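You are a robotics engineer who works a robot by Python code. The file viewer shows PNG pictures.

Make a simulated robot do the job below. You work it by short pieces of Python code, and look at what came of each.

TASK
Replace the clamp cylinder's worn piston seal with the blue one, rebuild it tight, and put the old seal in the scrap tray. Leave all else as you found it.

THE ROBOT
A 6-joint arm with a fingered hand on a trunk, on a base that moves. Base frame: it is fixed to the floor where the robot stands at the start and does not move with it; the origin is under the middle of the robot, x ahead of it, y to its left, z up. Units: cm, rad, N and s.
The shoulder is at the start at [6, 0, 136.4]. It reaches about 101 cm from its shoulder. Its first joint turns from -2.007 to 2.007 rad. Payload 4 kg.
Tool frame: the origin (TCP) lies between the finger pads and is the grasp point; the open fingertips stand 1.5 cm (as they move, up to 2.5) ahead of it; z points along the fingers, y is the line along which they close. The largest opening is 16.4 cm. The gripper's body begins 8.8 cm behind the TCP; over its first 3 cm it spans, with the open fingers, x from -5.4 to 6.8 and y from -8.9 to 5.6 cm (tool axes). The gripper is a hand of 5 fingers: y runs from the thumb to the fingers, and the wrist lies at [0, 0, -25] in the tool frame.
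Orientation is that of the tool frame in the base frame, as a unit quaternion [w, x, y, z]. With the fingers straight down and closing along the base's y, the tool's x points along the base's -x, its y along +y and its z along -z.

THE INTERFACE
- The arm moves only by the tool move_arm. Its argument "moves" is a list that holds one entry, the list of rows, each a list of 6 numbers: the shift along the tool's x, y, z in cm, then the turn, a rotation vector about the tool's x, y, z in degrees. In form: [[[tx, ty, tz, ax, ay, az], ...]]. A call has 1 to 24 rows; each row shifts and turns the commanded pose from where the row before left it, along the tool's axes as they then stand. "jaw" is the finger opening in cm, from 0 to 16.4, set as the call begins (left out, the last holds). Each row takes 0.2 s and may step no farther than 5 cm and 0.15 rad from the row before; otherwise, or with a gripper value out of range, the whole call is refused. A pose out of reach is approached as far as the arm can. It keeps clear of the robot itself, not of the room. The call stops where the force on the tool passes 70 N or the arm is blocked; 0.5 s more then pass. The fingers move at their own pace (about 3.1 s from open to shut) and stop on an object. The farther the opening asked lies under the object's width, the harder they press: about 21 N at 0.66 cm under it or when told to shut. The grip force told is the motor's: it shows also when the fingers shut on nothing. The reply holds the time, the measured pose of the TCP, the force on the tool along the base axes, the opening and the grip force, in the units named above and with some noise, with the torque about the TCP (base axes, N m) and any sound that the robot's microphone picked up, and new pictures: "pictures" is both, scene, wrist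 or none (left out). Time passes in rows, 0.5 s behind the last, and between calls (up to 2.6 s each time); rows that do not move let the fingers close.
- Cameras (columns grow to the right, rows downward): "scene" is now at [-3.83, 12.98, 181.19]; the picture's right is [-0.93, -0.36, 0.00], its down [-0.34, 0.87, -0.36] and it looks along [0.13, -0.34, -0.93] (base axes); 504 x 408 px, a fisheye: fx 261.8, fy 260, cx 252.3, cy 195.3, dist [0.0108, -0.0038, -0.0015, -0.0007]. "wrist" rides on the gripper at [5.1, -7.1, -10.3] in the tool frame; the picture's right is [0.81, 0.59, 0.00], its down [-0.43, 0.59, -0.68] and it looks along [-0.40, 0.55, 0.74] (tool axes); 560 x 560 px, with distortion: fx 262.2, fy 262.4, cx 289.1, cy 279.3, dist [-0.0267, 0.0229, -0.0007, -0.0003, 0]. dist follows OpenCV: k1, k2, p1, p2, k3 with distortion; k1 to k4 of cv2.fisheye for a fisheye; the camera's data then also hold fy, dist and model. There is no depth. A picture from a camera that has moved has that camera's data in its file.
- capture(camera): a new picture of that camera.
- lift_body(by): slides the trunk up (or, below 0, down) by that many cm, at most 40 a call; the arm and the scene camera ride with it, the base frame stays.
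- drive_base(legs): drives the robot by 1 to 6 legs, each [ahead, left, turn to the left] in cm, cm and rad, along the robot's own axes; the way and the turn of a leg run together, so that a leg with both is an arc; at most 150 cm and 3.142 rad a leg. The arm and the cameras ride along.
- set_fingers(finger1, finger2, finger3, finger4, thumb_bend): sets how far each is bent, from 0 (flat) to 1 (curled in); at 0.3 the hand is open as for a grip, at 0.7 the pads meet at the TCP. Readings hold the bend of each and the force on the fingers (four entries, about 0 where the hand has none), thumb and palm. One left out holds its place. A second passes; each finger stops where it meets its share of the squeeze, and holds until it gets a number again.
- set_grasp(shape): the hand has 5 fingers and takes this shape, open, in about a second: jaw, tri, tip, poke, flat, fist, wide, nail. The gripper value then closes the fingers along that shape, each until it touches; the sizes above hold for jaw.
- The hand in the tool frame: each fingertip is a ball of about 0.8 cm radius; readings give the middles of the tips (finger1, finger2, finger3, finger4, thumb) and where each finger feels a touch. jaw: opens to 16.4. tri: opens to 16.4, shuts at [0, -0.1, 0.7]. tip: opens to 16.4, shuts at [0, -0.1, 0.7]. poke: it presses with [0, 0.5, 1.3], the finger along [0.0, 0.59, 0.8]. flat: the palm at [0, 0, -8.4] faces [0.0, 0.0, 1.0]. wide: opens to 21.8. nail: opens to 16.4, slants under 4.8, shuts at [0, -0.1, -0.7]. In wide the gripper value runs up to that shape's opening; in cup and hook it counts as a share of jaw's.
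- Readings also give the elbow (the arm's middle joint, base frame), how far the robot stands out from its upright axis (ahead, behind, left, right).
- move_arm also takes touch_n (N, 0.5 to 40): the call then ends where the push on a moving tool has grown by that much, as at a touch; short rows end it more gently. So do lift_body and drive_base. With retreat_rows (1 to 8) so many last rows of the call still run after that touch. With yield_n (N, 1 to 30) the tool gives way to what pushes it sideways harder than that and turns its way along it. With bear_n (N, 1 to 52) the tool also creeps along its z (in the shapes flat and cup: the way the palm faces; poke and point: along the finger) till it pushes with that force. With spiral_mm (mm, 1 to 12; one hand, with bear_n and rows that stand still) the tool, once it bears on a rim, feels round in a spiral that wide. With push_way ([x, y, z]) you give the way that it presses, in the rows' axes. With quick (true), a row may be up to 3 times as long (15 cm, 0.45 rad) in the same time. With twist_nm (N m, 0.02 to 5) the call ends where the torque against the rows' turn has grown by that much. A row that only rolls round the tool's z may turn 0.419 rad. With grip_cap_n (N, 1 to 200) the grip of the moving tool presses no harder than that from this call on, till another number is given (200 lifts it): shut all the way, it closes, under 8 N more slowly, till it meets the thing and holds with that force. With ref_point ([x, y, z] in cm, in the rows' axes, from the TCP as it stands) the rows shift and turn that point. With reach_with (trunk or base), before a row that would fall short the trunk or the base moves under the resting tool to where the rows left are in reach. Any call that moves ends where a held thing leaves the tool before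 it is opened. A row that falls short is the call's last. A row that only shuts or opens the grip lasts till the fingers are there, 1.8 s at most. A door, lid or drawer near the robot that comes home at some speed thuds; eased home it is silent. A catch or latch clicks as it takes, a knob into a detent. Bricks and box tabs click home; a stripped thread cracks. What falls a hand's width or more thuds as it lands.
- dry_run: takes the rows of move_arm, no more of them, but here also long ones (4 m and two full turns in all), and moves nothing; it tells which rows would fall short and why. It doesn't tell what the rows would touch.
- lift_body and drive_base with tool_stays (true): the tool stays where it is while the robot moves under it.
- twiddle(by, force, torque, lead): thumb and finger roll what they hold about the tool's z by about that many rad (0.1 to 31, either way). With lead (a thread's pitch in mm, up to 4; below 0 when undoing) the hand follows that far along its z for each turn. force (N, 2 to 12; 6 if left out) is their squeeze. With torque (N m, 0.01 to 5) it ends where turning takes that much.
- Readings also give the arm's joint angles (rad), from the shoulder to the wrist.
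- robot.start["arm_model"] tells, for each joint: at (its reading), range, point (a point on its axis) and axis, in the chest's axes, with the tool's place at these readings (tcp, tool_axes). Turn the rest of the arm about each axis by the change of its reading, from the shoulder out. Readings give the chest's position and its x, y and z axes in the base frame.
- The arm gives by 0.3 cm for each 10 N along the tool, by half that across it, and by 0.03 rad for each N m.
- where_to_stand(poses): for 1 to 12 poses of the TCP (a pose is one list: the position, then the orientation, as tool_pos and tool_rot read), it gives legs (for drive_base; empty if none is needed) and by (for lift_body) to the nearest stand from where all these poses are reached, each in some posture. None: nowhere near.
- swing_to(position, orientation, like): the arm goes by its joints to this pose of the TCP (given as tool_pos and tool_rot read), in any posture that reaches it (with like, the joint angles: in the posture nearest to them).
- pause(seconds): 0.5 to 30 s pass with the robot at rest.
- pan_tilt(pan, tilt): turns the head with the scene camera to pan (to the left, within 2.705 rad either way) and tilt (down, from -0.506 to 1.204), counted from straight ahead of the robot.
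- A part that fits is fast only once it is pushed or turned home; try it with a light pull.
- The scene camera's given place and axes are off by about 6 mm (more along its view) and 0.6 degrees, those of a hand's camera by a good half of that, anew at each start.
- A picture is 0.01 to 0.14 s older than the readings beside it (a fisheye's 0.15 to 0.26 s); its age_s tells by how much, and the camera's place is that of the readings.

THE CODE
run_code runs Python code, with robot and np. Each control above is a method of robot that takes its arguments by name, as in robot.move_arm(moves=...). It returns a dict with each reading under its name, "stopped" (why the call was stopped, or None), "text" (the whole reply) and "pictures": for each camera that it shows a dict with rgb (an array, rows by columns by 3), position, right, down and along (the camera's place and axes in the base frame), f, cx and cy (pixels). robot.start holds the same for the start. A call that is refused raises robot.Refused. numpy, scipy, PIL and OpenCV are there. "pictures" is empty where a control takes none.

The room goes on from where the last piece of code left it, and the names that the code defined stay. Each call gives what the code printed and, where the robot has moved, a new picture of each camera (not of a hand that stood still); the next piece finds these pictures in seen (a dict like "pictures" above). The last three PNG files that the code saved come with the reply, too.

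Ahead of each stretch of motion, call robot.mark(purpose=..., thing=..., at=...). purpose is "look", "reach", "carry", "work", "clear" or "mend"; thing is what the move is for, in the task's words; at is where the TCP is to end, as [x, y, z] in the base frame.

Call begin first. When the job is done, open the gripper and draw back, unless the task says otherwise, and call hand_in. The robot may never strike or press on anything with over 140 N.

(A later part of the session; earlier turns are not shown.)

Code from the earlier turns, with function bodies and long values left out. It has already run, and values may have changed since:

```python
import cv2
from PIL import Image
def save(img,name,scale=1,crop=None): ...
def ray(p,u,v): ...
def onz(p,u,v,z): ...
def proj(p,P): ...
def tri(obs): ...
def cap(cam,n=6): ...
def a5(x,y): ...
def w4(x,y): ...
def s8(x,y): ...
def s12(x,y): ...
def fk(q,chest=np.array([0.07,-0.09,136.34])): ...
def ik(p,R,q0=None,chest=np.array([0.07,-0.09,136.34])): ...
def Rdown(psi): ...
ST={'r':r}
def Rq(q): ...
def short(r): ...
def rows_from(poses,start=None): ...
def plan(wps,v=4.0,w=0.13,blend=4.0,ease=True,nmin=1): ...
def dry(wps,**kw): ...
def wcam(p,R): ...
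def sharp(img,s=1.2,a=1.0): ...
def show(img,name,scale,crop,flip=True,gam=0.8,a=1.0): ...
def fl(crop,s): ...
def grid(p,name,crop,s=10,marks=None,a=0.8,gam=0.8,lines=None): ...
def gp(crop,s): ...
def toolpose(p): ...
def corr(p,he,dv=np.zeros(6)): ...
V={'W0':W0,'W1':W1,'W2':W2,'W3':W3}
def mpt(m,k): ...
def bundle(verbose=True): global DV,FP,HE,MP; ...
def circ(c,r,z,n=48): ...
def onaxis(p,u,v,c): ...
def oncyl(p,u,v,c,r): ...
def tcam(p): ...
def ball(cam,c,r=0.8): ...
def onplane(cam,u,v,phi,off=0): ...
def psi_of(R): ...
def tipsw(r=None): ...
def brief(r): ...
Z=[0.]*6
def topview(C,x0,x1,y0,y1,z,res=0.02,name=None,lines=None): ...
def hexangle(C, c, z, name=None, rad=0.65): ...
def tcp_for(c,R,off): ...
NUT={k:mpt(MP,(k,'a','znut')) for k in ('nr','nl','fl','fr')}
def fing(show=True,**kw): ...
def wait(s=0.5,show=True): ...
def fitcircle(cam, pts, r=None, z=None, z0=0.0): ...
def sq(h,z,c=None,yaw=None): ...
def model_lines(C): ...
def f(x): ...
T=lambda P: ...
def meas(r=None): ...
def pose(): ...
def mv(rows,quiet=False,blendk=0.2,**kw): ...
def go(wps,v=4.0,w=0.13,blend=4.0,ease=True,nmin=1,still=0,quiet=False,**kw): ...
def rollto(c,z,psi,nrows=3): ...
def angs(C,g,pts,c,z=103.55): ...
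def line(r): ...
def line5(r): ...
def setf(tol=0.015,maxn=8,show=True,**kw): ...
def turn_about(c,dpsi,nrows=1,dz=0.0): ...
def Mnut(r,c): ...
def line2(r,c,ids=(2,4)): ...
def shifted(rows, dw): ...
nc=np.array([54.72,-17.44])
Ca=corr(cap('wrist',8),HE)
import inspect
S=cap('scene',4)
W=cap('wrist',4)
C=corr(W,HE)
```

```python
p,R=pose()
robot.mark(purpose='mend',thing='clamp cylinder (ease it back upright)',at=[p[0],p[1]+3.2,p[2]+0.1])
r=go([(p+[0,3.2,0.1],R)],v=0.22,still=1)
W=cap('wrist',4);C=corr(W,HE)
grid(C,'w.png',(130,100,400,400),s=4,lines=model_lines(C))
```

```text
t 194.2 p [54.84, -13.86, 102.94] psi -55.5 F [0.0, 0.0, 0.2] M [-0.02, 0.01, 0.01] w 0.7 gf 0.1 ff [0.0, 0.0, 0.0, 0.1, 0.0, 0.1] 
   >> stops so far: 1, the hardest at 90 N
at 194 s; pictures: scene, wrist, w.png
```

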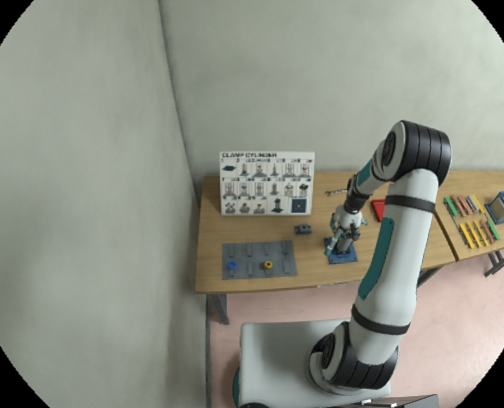

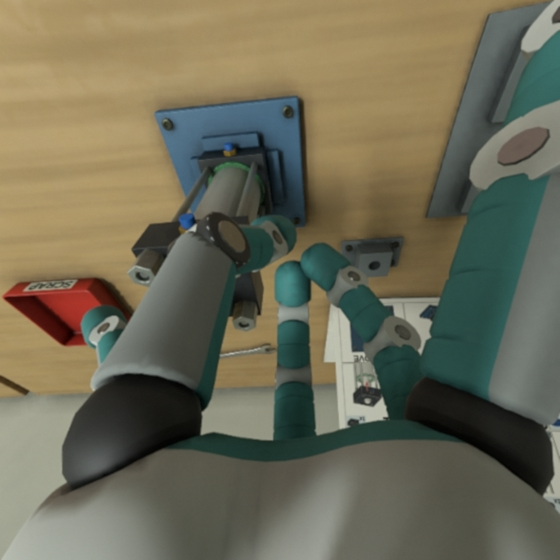

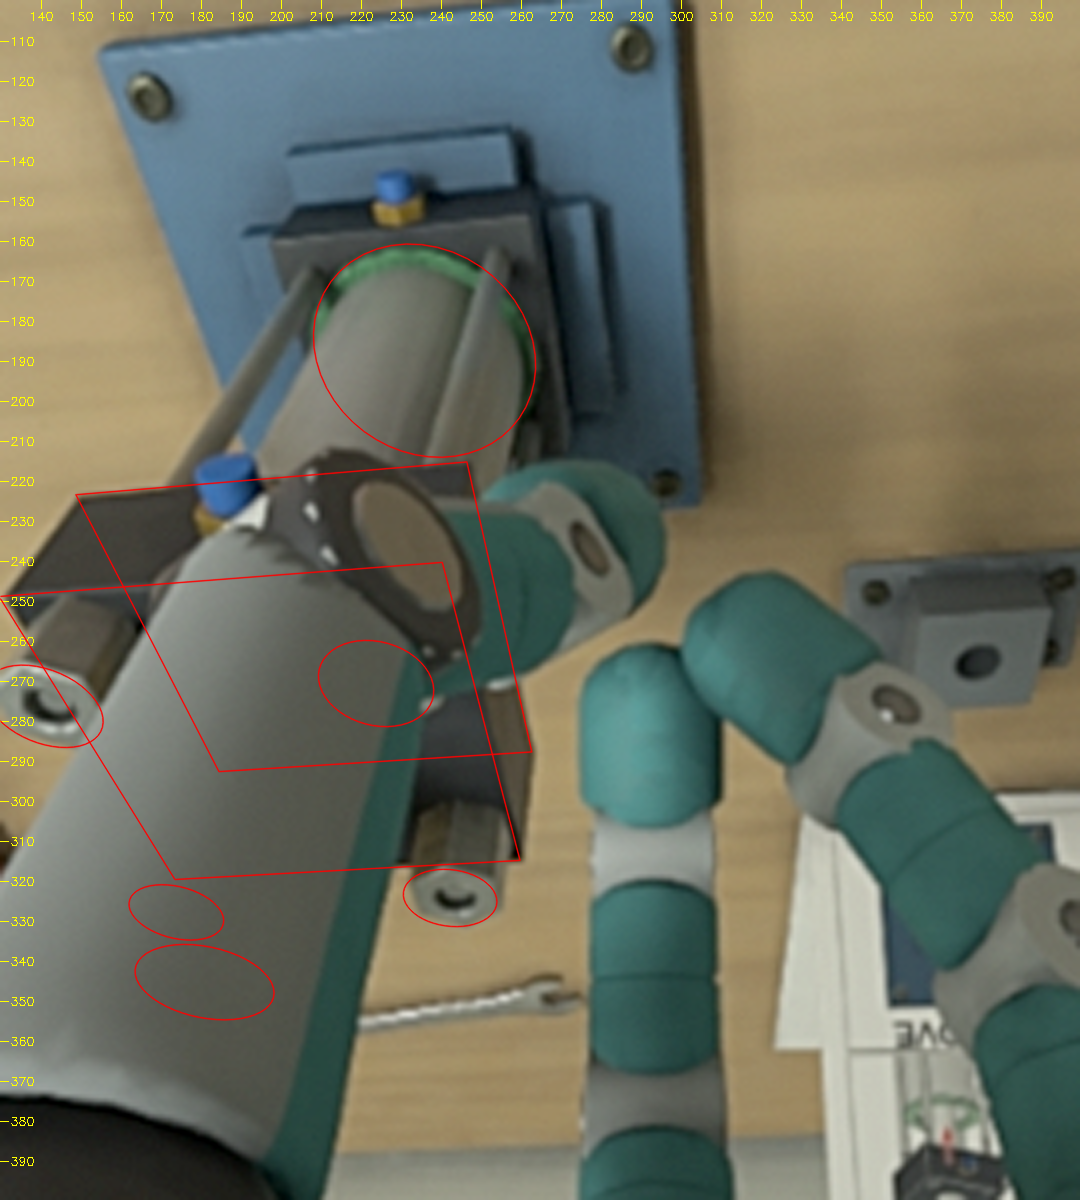

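```python
print({k:(np.round(v['position'],1).tolist(),v['rgb'].shape) for k,v in V.items()})
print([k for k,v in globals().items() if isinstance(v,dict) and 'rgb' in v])
wc=np.array([92,-26.5,85.3])
for k,v in list(V.items())+[(k,v) for k,v in globals().items() if isinstance(v,dict) and 'rgb' in v]:
    try:
        q=proj(v,np.array([wc]))[0]
        print(k,np.round(q),round(float(np.linalg.norm(np.array(v['position'])-wc)),1))
    except Exception as e: print(k,e)
```

```text
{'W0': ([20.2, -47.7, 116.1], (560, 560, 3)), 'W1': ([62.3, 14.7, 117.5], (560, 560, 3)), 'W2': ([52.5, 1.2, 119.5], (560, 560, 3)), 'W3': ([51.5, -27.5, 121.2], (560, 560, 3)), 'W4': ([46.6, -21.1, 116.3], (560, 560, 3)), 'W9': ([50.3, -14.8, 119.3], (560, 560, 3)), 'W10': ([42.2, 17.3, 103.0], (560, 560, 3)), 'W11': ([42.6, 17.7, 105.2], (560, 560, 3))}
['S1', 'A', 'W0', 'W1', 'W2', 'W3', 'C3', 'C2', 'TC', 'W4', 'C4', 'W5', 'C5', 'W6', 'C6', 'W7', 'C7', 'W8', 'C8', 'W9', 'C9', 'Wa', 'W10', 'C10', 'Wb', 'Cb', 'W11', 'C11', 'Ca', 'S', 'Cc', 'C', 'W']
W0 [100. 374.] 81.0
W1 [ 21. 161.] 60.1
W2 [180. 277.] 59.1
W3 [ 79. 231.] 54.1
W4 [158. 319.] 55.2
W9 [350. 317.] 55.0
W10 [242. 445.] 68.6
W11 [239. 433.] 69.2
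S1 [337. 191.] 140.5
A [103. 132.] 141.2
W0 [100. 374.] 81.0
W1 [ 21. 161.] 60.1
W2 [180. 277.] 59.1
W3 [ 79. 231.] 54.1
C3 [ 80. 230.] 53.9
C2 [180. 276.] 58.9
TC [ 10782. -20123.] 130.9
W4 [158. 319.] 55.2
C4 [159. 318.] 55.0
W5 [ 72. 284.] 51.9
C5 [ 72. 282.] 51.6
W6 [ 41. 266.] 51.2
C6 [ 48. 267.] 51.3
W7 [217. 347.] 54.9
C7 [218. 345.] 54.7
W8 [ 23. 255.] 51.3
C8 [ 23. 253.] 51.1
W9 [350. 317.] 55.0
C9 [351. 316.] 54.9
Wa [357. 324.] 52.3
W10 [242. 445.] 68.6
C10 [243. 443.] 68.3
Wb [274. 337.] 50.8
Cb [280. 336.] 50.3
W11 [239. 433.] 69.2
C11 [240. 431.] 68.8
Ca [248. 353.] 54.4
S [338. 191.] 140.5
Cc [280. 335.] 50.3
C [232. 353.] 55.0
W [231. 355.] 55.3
at 194 s; pictures: none, as the robot has not moved
```

```python
ims=[]
for k in ['C2','C3','C4','C9','Cb','Cc','C7']:
    try:
        P=globals()[k]
        q=proj(P,np.array([[90,-19,85.3],[94,-34,85.3]]))
        c=q.mean(0).astype(int)
        x0=max(0,c[0]-55);y0=max(0,c[1]-40)
        ims.append(grid(P,None,(x0,y0,x0+110,y0+80),s=5))
    except Exception as e: print(k,e)
while len(ims)%2: ims.append(np.zeros_like(ims[0]))
Image.fromarray(np.vstack([np.hstack(ims[i:i+2]) for i in range(0,len(ims),2)])).save('wr.png')
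Image.fromarray(cv2.resize(V['W1']['rgb'],None,fx=2,fy=2,interpolation=cv2.INTER_CUBIC)).save('w1.png')
```

```text
at 194 s; pictures: wr.png, w1.png
```

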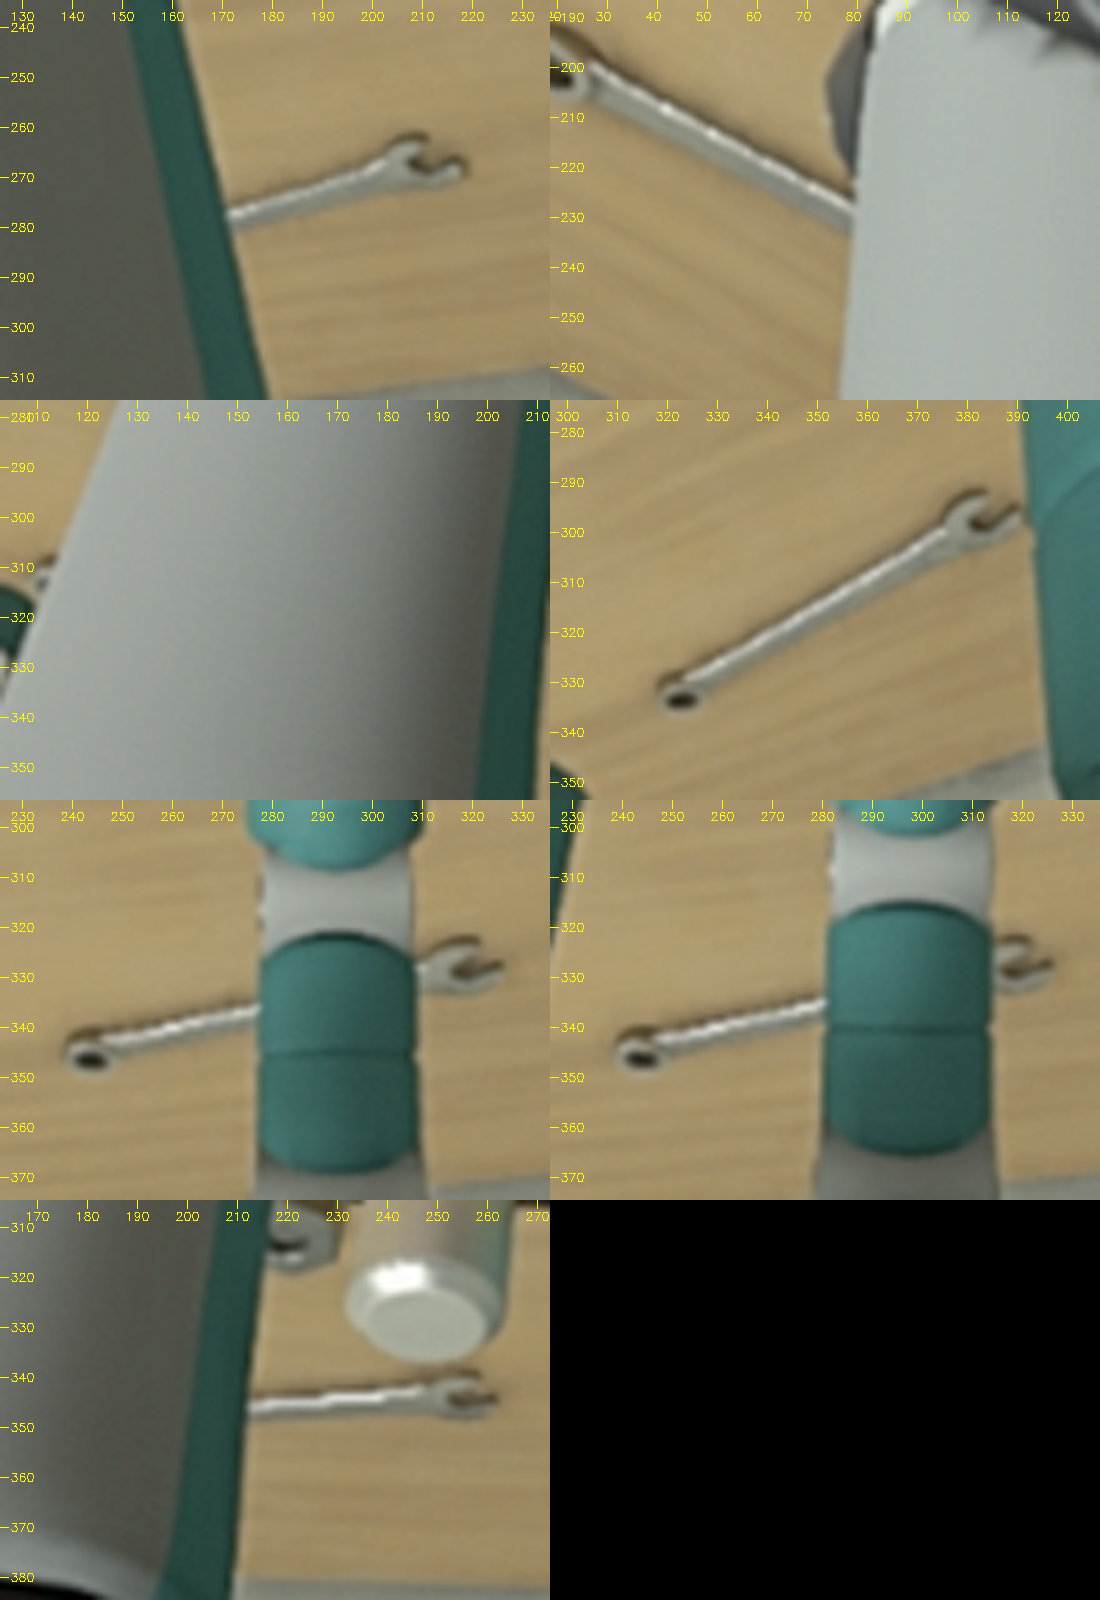

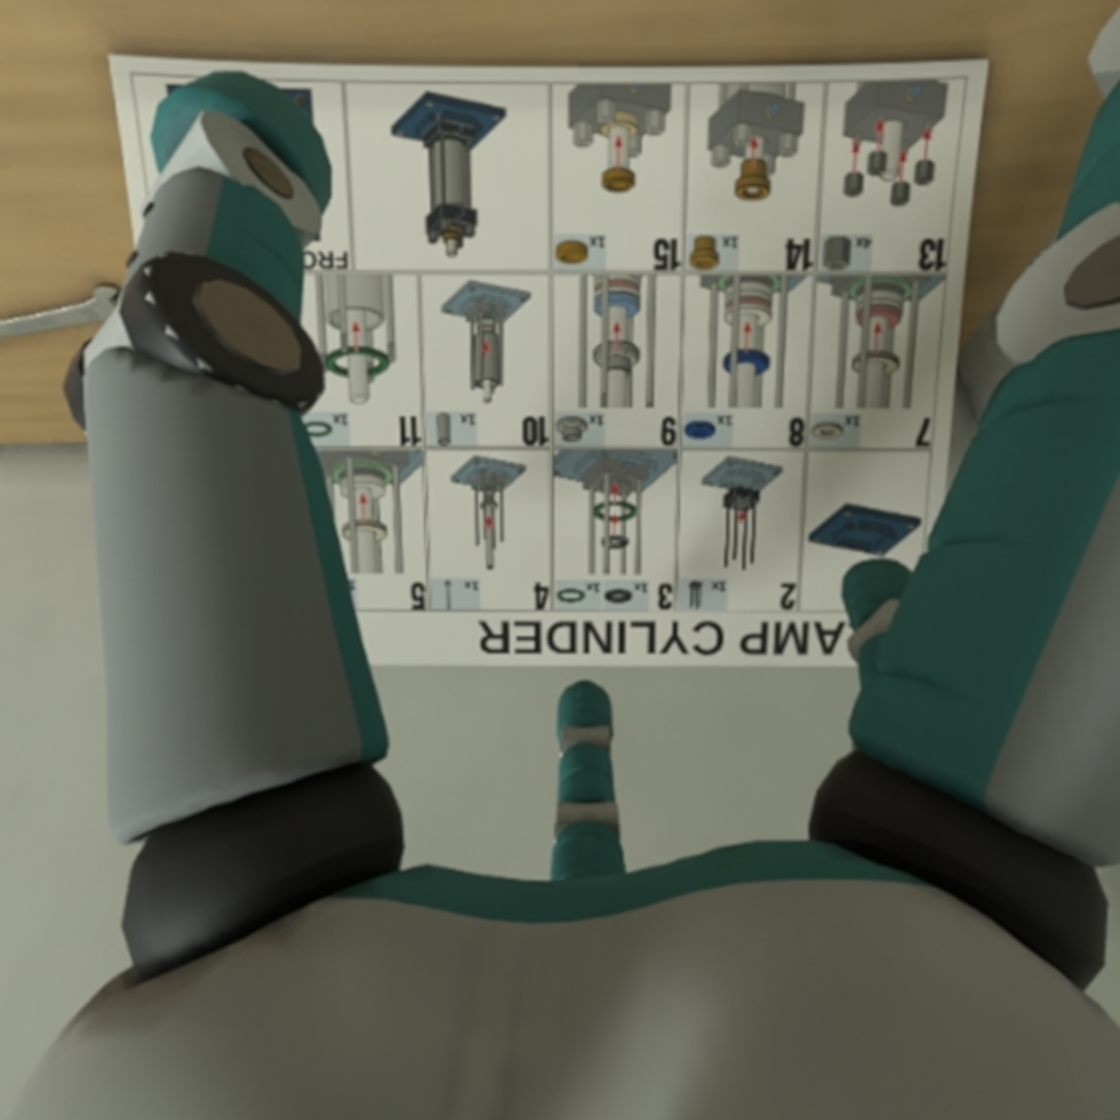

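```python
names=['C3','C4','C5','C6','C7','C8','C9','Ca','Cb','Cc','C']
ims=[]
for k in names:
    P=globals()[k]
    im=topview(P,53,61,-23.5,-15.5,103.55,res=0.022)
    cv2.putText(im,k,(150,50),0,0.8,(0,255,255),2);ims.append(im)
while len(ims)%4: ims.append(np.zeros_like(ims[0]))
Image.fromarray(np.vstack([np.hstack(ims[i:i+4]) for i in range(0,len(ims),4)])).save('nuts.png')
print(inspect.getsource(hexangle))
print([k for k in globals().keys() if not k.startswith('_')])
```

```text
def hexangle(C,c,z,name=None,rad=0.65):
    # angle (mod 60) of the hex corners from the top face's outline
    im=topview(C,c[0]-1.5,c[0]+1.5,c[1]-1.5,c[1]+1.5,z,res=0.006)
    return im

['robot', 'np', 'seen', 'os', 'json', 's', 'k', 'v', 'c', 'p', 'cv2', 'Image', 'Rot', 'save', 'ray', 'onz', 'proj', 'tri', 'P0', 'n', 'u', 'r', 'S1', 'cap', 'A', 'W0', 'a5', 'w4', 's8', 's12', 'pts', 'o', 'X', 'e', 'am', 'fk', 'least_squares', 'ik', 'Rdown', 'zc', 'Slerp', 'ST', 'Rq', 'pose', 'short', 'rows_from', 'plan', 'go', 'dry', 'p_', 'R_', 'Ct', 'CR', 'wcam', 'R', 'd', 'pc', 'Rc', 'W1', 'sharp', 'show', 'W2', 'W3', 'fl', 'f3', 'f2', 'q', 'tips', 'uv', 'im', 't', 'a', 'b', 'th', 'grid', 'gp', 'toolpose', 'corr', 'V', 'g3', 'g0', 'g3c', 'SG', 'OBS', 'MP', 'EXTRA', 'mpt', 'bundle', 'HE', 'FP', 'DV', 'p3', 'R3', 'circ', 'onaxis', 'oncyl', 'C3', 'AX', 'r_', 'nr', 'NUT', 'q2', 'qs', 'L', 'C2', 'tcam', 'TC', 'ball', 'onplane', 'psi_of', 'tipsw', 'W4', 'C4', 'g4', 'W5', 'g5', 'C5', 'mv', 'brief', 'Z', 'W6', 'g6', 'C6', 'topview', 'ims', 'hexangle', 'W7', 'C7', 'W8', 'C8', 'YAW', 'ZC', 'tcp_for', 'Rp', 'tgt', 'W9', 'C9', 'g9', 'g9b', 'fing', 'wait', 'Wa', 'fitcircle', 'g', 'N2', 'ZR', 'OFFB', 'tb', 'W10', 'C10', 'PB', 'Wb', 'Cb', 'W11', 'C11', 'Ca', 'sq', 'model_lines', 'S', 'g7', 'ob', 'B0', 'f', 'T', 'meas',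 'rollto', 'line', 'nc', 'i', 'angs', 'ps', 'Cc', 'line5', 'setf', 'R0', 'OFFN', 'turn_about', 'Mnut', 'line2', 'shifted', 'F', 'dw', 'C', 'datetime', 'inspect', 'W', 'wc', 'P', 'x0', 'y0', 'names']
at 194 s; pictures: nuts.png
```

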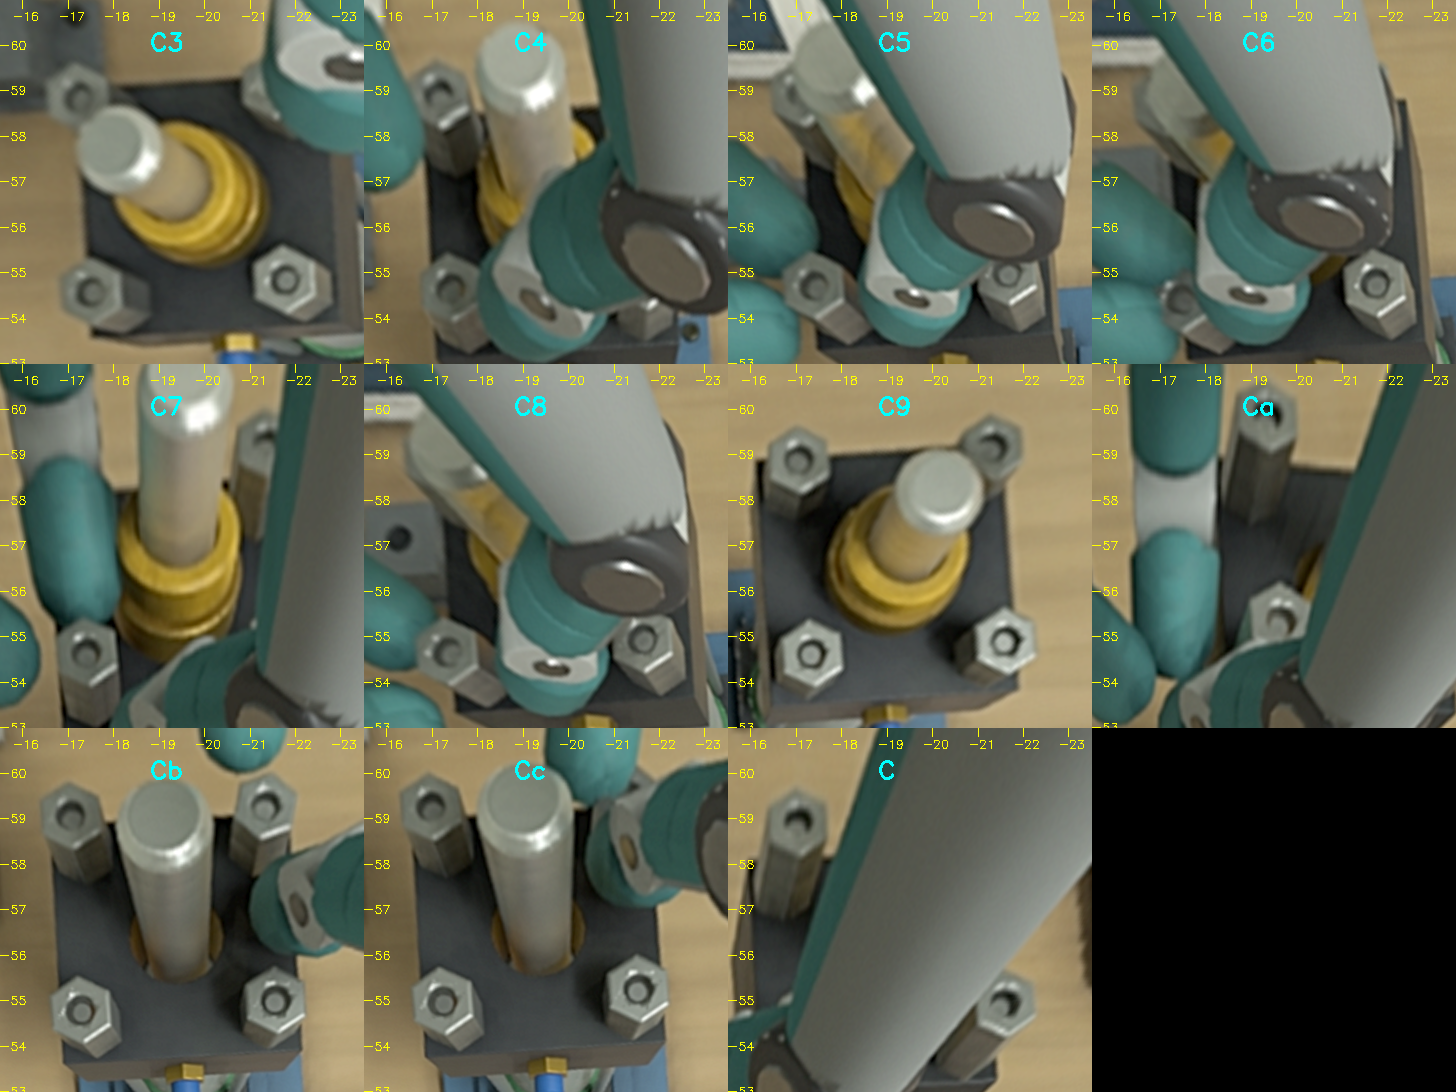

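```python
W=cap('wrist',10);C=corr(W,HE)
def hexl(c,z,a0,R=0.75):
    a=np.radians(a0+60*np.arange(7));return np.stack([c[0]+R*np.cos(a),c[1]+R*np.sin(a),np.full(7,z)],1)
ANG=dict(nl=5,nr=4,fl=5,fr=-8)
ims=[]
for k in ('nr','fl'):
    c=NUT[k];ims.append(topview(C,c[0]-1.5,c[0]+1.5,c[1]-1.5,c[1]+1.5,103.55,res=0.006,lines=[hexl(c,103.55,ANG[k]),circ(c,0.3,103.55)]))
ims=[cv2.resize(i,(500,500)) for i in ims]
Image.fromarray(np.hstack(ims)).save('n.png')
r=robot.capture(camera='wrist');print({k:v for k,v in r.items() if k not in('pictures','rgb')} )
print(ST['r']['text'])
```

```text
{'stopped': None, 'text': 'taken', 'taken': ''}
time_s: 194.2
tool_pos: [54.84, -13.86, 102.94]
tool_rot: [0.001, 0.466, 0.885, -0.001]
force: [0.0, 0.0, 0.2]
moment: [-0.02, 0.01, 0.01]
grip_width: 0.7
grasp_force: 0.1
shape: tip
bend: [0.0, 0.68, 0.68, 0.08, 0.68]
finger forces: [0.0, 0.0, 0.0, 0.1, 0.0, 0.1]
fingertips: [[11.2, -3.64, -1.03], [0.68, 0.98, 0.64], [-0.84, 1.05, 0.66], [-10.91, -3.5, -0.71], [-0.03, -1.11, 0.74]]
joint angles: [0.279, 0.714, 0.0, 1.876, -0.002, 0.548, -0.88]
elbow: [30.97, -7.2, 160.53]
joints allow a turn about the tool's z of: [3.84, -2.094]
trunk travel left (down, up): [-89.2, 9.8]
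robot x, y, heading: [0.49, -0.26, -0.003]
stands out: [60.7, 30.8, 30.8, 30.8]
chest position: [0.27, 0.07, 136.4]
chest axes: [[1.0, 0.0, -0.0017], [0.0, 1.0, -0.0003], [0.0017, 0.0003, 1.0]]
head pan, tilt: [-0.002, 0.848]
stops so far: 1, the hardest at 90 N
at 194 s; pictures: n.png
```

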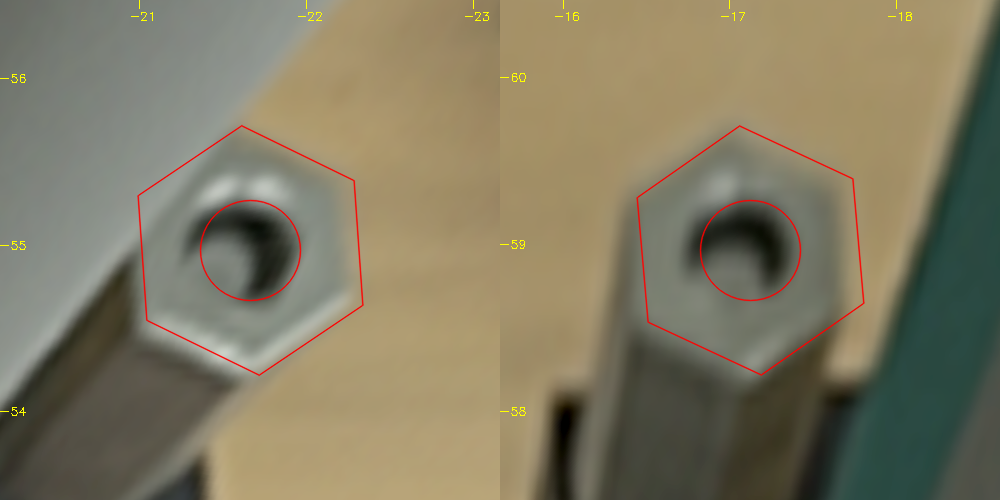

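```python
nc=NUT['nl']+np.array([0.01,0.05]) if isinstance(NUT['nl'],np.ndarray) else np.array(NUT['nl'])+[0.01,0.05]
nc=np.array(nc[:2]);print(nc)
LOG=[]
def rep(r,c,tag=''):
    p,R=meas(r);t=np.array(r['fingertips']);tw=p+t@R.T;F=np.array(r.get('mean force',r['force']))
    d=tw[:,:2]-c;rad=np.hypot(*d.T);an=np.degrees(np.arctan2(d[:,1],d[:,0]))
    LOG.append((tag,r))
    act=[i for i in range(5) if rad[i]<3]
    print(f"{tag} t{r['time_s']} p{np.round(p-[c[0],c[1],0],2).tolist()} psi{psi_of(R):.1f} F{np.round(F,1).tolist()} M{r['moment']} Mn {Mnut(r,c)} ff{[r['finger forces'][i] for i in act]} r{np.round(rad[act],2).tolist()} a{np.round(an[act]).tolist()} z{np.round(tw[act,2],2).tolist()} tool{t[act].tolist()} {r['stopped'] or ''}")
    return rad[act],tw[act,2],F
p,R=pose();R=Rdown(-55)
robot.mark(purpose='reach',thing='near-left nut',at=[nc[0],nc[1],104.9])
r=go([(np.array([p[0],p[1]-0.3,105.3]),R),(np.array([nc[0],nc[1],105.35]),R)],v=1.2,blend=1.0,still=1,jaw=0.25,quiet=True)
rep(r,nc,'hover')
p,R=meas(r)
W=cap('wrist',6);C=corr(W,HE)
grid(C,'w.png',(170,170,380,380),s=5,lines=[proj(C,hexl(NUT[k]+np.array([0.01,0.05]),103.55,ANG[k])) for k in NUT])
```

```text
Traceback (most recent call last):
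  File "code78", line 1, in <module>
    nc=NUT['nl']+np.array([0.01,0.05]) if isinstance(NUT['nl'],np.ndarray) else np.array(NUT['nl'])+[0.01,0.05]
       ~~~~~~~~~^~~~~~~~~~~~~~~~~~~~~~
ValueError: operands could not be broadcast together with shapes (3,) (2,)
at 194 s; pictures: none, as the robot has not moved
```

```python
N2D={k:np.array(NUT[k][:2])+[0.01,0.05] for k in NUT}
nc=N2D['nl'];print(nc)
LOG=[]
def rep(r,c,tag=''):
    p,R=meas(r);t=np.array(r['fingertips']);tw=p+t@R.T;F=np.array(r.get('mean force',r['force']))
    d=tw[:,:2]-c;rad=np.hypot(*d.T);an=np.degrees(np.arctan2(d[:,1],d[:,0]))
    LOG.append((tag,r))
    act=[i for i in range(5) if rad[i]<3]
    print(f"{tag} t{r['time_s']} p{np.round(p-[c[0],c[1],0],2).tolist()} psi{psi_of(R):.1f} F{np.round(F,1).tolist()} M{r['moment']} Mn {Mnut(r,c)} ff{[r['finger forces'][i] for i in act]} r{np.round(rad[act],2).tolist()} a{np.round(an[act]).tolist()} z{np.round(tw[act,2],2).tolist()} tool{t[act].tolist()} {r['stopped'] or ''}")
    return rad[act],tw[act,2],F
p,R=pose();R=Rdown(-55)
robot.mark(purpose='reach',thing='near-left nut',at=[nc[0],nc[1],104.9])
r=go([(np.array([p[0],p[1]-0.3,105.3]),R),(np.array([nc[0],nc[1],105.35]),R)],v=1.2,blend=1.0,still=1,jaw=0.25,quiet=True)
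rep(r,nc,'hover')
p,R=meas(r)
W=cap('wrist',6);C=corr(W,HE)
grid(C,'w.png',(170,170,380,380),s=5,lines=[proj(C,hexl(N2D[k],103.55,ANG[k])) for k in NUT])
```

```text
[ 54.70847209 -17.34307634]
hover t196.1 p[0.13, 0.04, 105.35] psi-55.0 F[0.7, 0.1, -0.4] M[-0.01, 0.01, -0.03] Mn -0.03 ff[0.0, 0.1, 0.0] r[0.68, 0.9, 0.15] a[71.0, -10.0, -140.0] z[104.46, 104.51, 104.76] tool[[0.44, 0.42, 0.89], [-0.59, 0.5, 0.84], [0.03, -0.28, 0.59]]
at 196 s; pictures: scene, wrist, w.png
```

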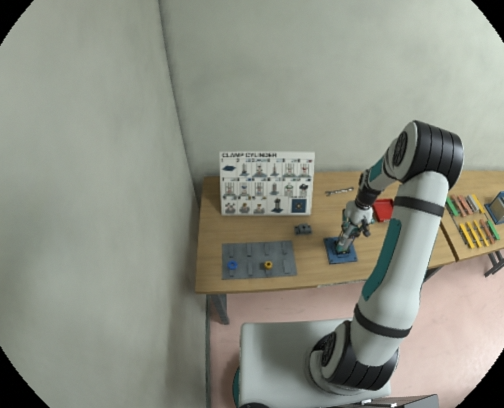

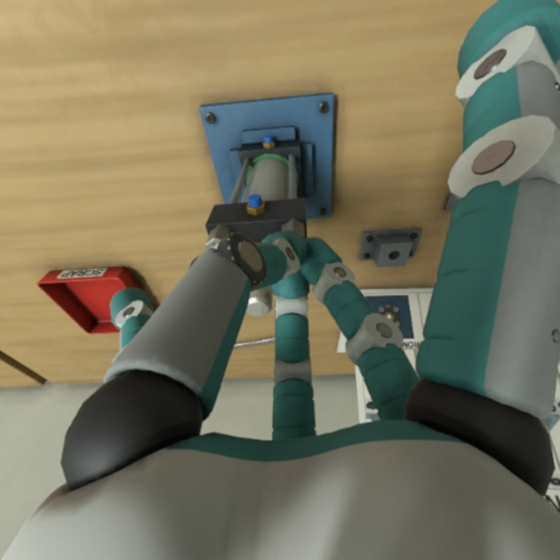

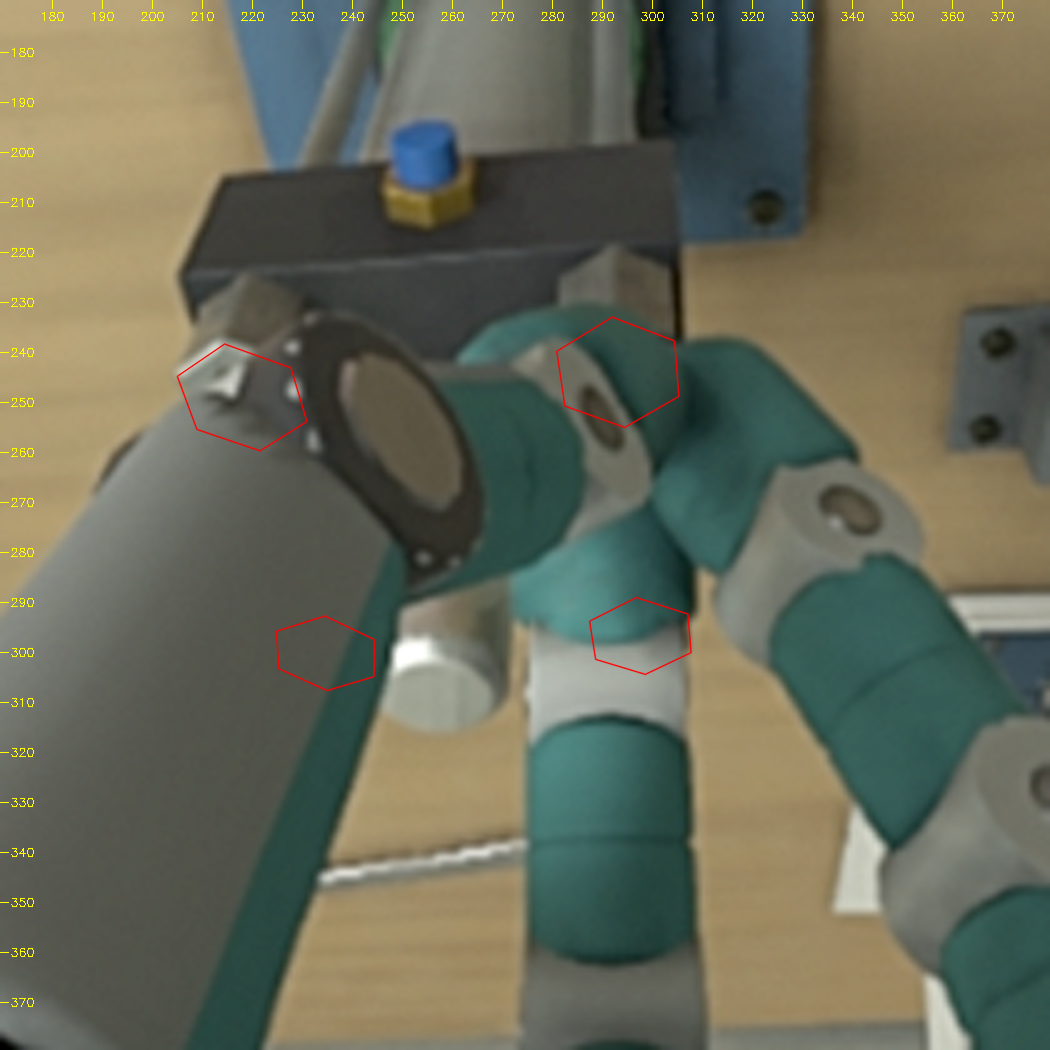

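```python
robot.mark(purpose='reach',thing='near-left nut',at=[nc[0],nc[1],104.9])
r=robot.set_fingers(finger2=0.692,finger3=0.692,thumb_bend=0.692);ST['r']=r;rep(r,nc,'set');print(r['bend'])
p,R=meas(r)
t=np.array(r['fingertips'])[[1,2,4]]
print(np.hypot(t[:,0],t[:,1]))
```

```text
set t197.4 p[0.13, 0.04, 105.35] psi-55.0 F[0.0, 0.1, -0.1] M[-0.01, 0.0, -0.04] Mn -0.04 ff[0.0, 0.0, 0.0] r[1.35, 1.15, 0.82] a[66.0, -3.0, -144.0] z[104.54, 104.67, 104.85] tool[[0.74, 1.02, 0.81], [-0.67, 0.77, 0.68], [0.03, -0.95, 0.5]] 
[0.26, 0.67, 0.69, 0.21, 0.69]
[1.26015872 1.02068604 0.95047357]
at 197 s; pictures: scene, wrist
```

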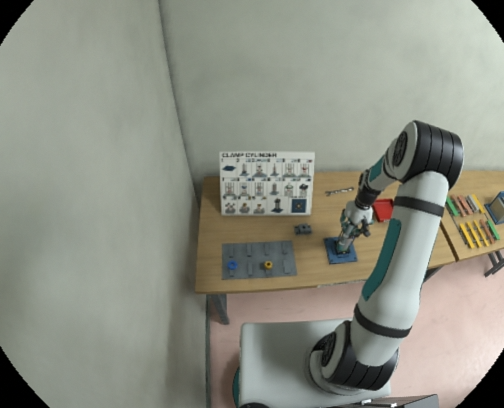

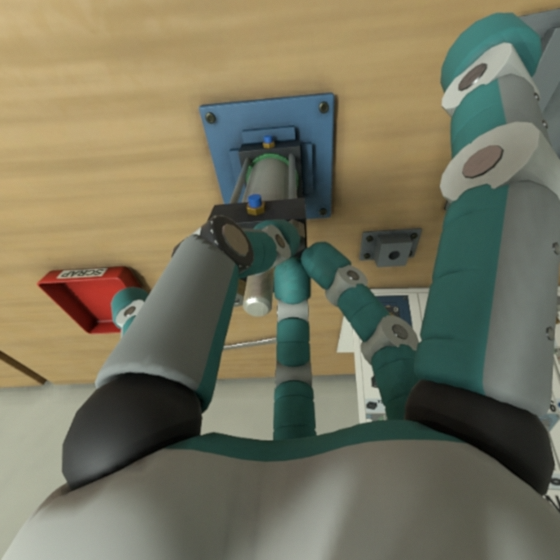

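```python
r=robot.set_fingers(finger2=0.708);ST['r']=r;rep(r,nc,'set');print(r['bend'])
def cfit(r,ids=(1,2,4)):
    p,R=meas(r);tw=(p+np.array(r['fingertips'])@R.T)[list(ids),:2]
    A_=2*(tw[1:]-tw[0]);b_=(tw[1:]**2).sum(1)-(tw[0]**2).sum();c=np.linalg.lstsq(A_,b_,rcond=None)[0];return c,np.linalg.norm(tw[0]-c)
c,rad=cfit(r);print(c-nc,rad)
p,R=meas(r)
d=np.array([*(nc-c),0])+R@np.array([0,-0.05,0]);d[2]=-0.2
r=mv([list(R.T@d)+[0,0,0],[0,0,0.15,0,0,0],[0,0,0.15,0,0,0],Z,Z],quiet=True);rep(r,nc,'dn')
for i in range(5):
    r=mv([[0,0,0.15,0,0,0],[0,0,0.15,0,0,0],Z,Z],quiet=True);rad,zz,F=rep(r,nc,'dn')
    if F[2]>26 or rad.max()>1.3 or r['stopped']: break
```

```text
set t198.3 p[0.13, 0.04, 105.35] psi-55.0 F[-0.1, -0.0, -0.1] M[0.0, -0.02, 0.0] Mn 0.0 ff[0.0, 0.0, 0.1] r[1.09, 1.15, 0.82] a[63.0, -3.0, -144.0] z[104.69, 104.67, 104.85] tool[[0.56, 0.82, 0.66], [-0.67, 0.77, 0.68], [0.03, -0.95, 0.5]] 
[0.26, 0.69, 0.69, 0.21, 0.69]
[0.17246193 0.03960129] 0.9821396511025374
dn t199.8 p[-0.21, -0.03, 105.05] psi-54.9 F[-0.1, 2.9, 6.3] M[0.04, -0.03, 0.01] Mn 0.004 ff[0.0, 0.0, 0.0] r[0.46, 1.01, 1.14] a[87.0, -12.0, -151.0] z[104.43, 104.28, 104.55] tool[[0.27, 0.47, 0.62], [-0.83, 0.88, 0.77], [0.03, -0.95, 0.5]] 
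dn t201.1 p[-0.05, -0.05, 105.0] psi-55.0 F[1.2, 3.2, 10.6] M[0.09, -0.05, -0.01] Mn -0.011 ff[12.9, 0.1, 0.1] r[0.57, 1.19, 1.01] a[82.0, -4.0, -146.0] z[104.38, 104.21, 104.49] tool[[0.43, 0.45, 0.62], [-0.74, 0.98, 0.8], [0.03, -0.95, 0.5]] 
dn t202.4 p[-0.08, 0.01, 104.97] psi-55.2 F[-0.2, 2.2, 15.5] M[0.16, 0.0, -0.03] Mn -0.032 ff[17.1, 0.1, 0.0] r[0.61, 1.24, 1.01] a[78.0, -9.0, -150.0] z[104.42, 104.14, 104.46] tool[[0.37, 0.5, 0.55], [-0.9, 0.95, 0.84], [0.03, -0.95, 0.5]] 
dn t203.7 p[-0.13, -0.05, 104.7] psi-55.2 F[0.8, 4.4, 19.0] M[0.05, 0.01, 0.03] Mn 0.025 ff[18.9, 0.0, 0.0] r[0.34, 1.23, 1.15] a[102.0, -8.0, -144.0] z[104.37, 103.88, 103.96] tool[[0.28, 0.26, 0.33], [-0.87, 1.02, 0.83], [-0.05, -1.02, 0.73]] 
dn t204.7 p[-0.01, -0.13, 104.45] psi-55.2 F[2.0, 2.7, 21.6] M[0.03, -0.01, -0.02] Mn -0.018 ff[16.8, 10.2, 4.9] r[0.14, 1.12, 1.27] a[85.0, -13.0, -145.0] z[104.37, 103.77, 103.61] tool[[0.21, 0.17, 0.08], [-0.72, 0.83, 0.69], [0.1, -1.2, 0.83]] 
dn t206.0 p[0.12, -0.19, 104.01] psi-55.2 F[2.6, 1.9, 19.2] M[-0.05, 0.04, -0.08] Mn -0.073 ff[18.9, 6.7, 0.0] r[0.44, 1.23, 1.31] a[-92.0, -10.0, -135.0] z[104.23, 103.22, 103.23] tool[[-0.13, -0.25, -0.22], [-0.64, 0.87, 0.8], [-0.01, -1.29, 0.77]]
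at 206 s; pictures: scene, wrist
```

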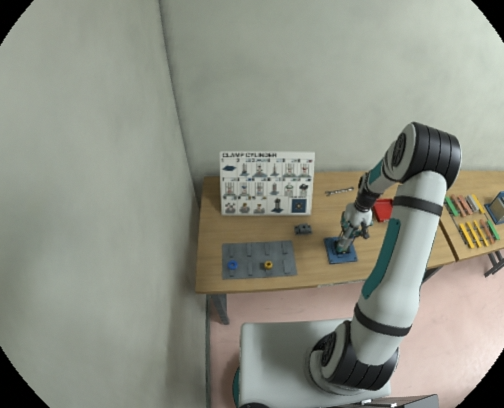

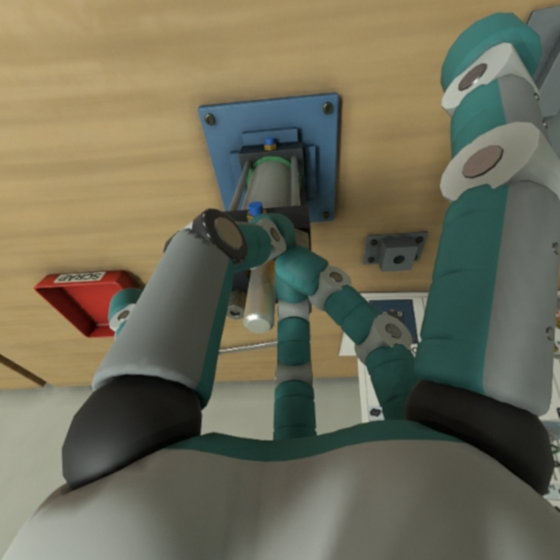

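```python
for tag,r in LOG[3:]:
    p,R=meas(r)
    T=r.get('touch') or [None]*5
    tw=p+np.array(r['fingertips'])@R.T
    s=f"t{r['time_s']} F{r['force']} ff{r['finger forces']} bend{r['bend']} gw{r['grip_width']} gf{r['grasp_force']}"
    for i in (1,2,4):
        if T[i] is not None and len(np.ravel(T[i]))==3:
            w=p+R@np.array(T[i]);d=w[:2]-nc
            s+=f"\n    f{i+1} touch r{np.hypot(*d):.2f} a{np.degrees(np.arctan2(d[1],d[0])):.0f} z{w[2]:.2f} dist to tip {np.linalg.norm(w-tw[i]):.2f} dir {np.round((w-tw[i]),2)}"
    print(s)
print(LOG[-1][1]['text'])
W=cap('wrist',6);C=corr(W,HE)
grid(C,'w.png',(170,170,380,380),s=5,lines=[proj(C,hexl(N2D[k],103.55,ANG[k])) for k in NUT]+[proj(C,sq(2.95,102.2))])
```

```text
t199.8 F[0.4, 1.8, 3.5] ff[0.0, 0.0, 0.0, 0.0, 0.0, 0.1] bend[0.26, 0.71, 0.67, 0.21, 0.69] gw7.75 gf0.2
t201.1 F[1.0, 1.7, 9.4] ff[0.0, 12.9, 0.1, 0.1, 0.1, 0.0] bend[0.26, 0.71, 0.67, 0.21, 0.69] gw7.75 gf6.2
    f2 touch r0.42 a72 z103.56 dist to tip 0.84 dir [ 0.05 -0.16 -0.82]
t202.4 F[0.7, 3.7, 16.2] ff[0.0, 17.1, 0.1, 0.1, 0.0, 0.1] bend[0.26, 0.71, 0.67, 0.21, 0.69] gw7.75 gf9.1
    f2 touch r0.47 a83 z103.63 dist to tip 0.80 dir [-0.07 -0.13 -0.79]
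t203.7 F[0.2, 3.5, 18.2] ff[0.1, 18.9, 0.0, 0.0, 0.0, 0.0] bend[0.26, 0.73, 0.67, 0.21, 0.69] gw7.74 gf9.5
    f2 touch r0.20 a117 z103.54 dist to tip 0.84 dir [-0.02 -0.16 -0.83]
t204.7 F[2.0, 2.4, 20.2] ff[0.0, 16.8, 10.2, 0.0, 4.9, 0.0] bend[0.26, 0.73, 0.68, 0.21, 0.7] gw7.73 gf16.2
    f2 touch r0.09 a-141 z103.70 dist to tip 0.71 dir [-0.09 -0.2  -0.67]
    f3 touch r0.64 a-6 z103.70 dist to tip 0.50 dir [-0.45  0.18 -0.08]
    f5 touch r0.64 a-140 z103.48 dist to tip 0.65 dir [ 0.55  0.32 -0.13]
t206.0 F[2.6, 0.8, 17.5] ff[0.1, 18.9, 6.7, 0.0, 0.0, 0.0] bend[0.26, 0.76, 0.68, 0.21, 0.68] gw7.69 gf12.8
    f2 touch r0.68 a-117 z103.40 dist to tip 0.90 dir [-0.3  -0.17 -0.83]
    f3 touch r0.69 a-6 z103.34 dist to tip 0.56 dir [-0.53  0.15  0.11]
time_s: 206.0
tool_pos: [54.83, -17.53, 104.01]
tool_rot: [0.006, 0.463, 0.886, 0.0]
force: [2.6, 0.8, 17.5]
mean force: [2.61, 1.9, 19.18]
moment: [-0.05, 0.04, -0.08]
grip_width: 7.69
grasp_force: 12.8
shape: fingers
bend: [0.26, 0.76, 0.68, 0.21, 0.68]
finger forces: [0.1, 18.9, 6.7, 0.0, 0.0, 0.0]
fingertips: [[8.97, -2.99, 0.55], [-0.13, -0.25, -0.22], [-0.64, 0.87, 0.8], [-9.44, -3.11, 0.24], [-0.01, -1.29, 0.77]]
touch: [-, [-0.09, -0.6, 0.61], [-0.22, 0.52, 0.68], -, -]
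joint angles: [0.346, 0.705, 0.0, 1.852, -0.002, 0.572, -0.955]
elbow: [30.21, -8.88, 161.12]
joints allow a turn about the tool's z of: [3.84, -1.92]
trunk travel left (down, up): [-89.2, 9.8]
robot x, y, heading: [0.49, -0.26, -0.003]
stands out: [60.4, 30.8, 30.8, 30.8]
chest position: [0.17, 0.02, 136.34]
chest axes: [[1.0, -0.0001, -0.0008], [0.0001, 1.0, -0.0006], [0.0008, 0.0006, 1.0]]
head pan, tilt: [-0.002, 0.848]
stops so far: 1, the hardest at 90 N
at 206 s; pictures: w.png
```

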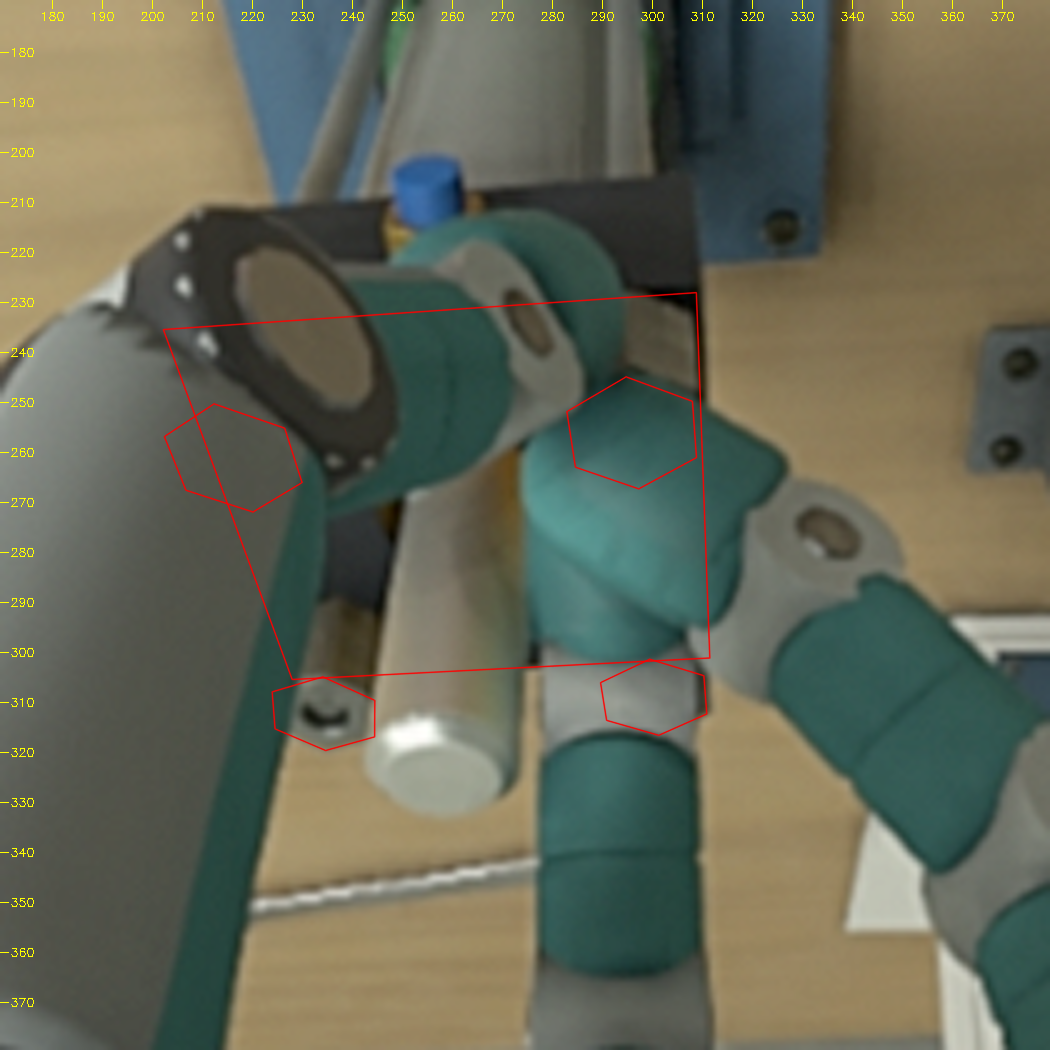

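```python
robot.mark(purpose='reach',thing='near-left nut (thumb on its top)',at=[nc[0],nc[1],105.0])
r=mv([[0,0,-0.5,0,0,0]]*2+[[0,0,-0.6,0,0,0]]*2,quiet=True);rep(r,nc,'up')
r=robot.set_grasp(shape='poke');ST['r']=r;rep(r,nc,'poke');print(r['fingertips'],r['bend'],r['shape'])
ST['cmd']=meas(r)
W=cap('wrist',6);C=corr(W,HE)
grid(C,'w.png',(170,170,380,380),s=5,lines=[proj(C,hexl(N2D[k],103.55,ANG[k])) for k in NUT]+[proj(C,sq(2.95,102.2))])
```

```text
up t207.4 p[-0.36, -0.14, 105.04] psi-54.9 F[-0.6, -0.7, 2.3] M[0.02, -0.01, 0.02] Mn 0.022 ff[0.0, 0.0, 0.0] r[0.67, 0.63, 1.38] a[111.0, -27.0, -150.0] z[104.42, 104.44, 104.44] tool[[0.56, 0.53, 0.62], [-0.65, 0.66, 0.61], [0.03, -1.01, 0.6]] stopped in row 4: the held thing left the tool; the commanded pose is now the measured one
poke t209.0 p[-0.36, -0.12, 104.99] psi-54.9 F[0.1, -0.3, 0.2] M[0.0, -0.01, -0.03] Mn -0.029 ff[0.0, 0.1, 0.0, 0.1, 0.0] r[2.79, 2.25, 2.09, 2.59, 0.12] a[150.0, 80.0, -6.0, -82.0, 82.0] z[107.96, 107.92, 107.82, 107.99, 104.54] tool[[2.4, -0.81, -2.98], [1.47, 1.96, -2.93], [-1.5, 1.95, -2.81], [-2.42, -0.82, -2.99], [-0.02, 0.44, 0.45]] 
[[2.4, -0.81, -2.98], [1.47, 1.96, -2.93], [-1.5, 1.95, -2.81], [-2.42, -0.82, -2.99], [-0.02, 0.44, 0.45]] [0.76, 0.76, 0.75, 0.76, 0.84] poke
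at 209 s; pictures: scene, wrist, w.png
```

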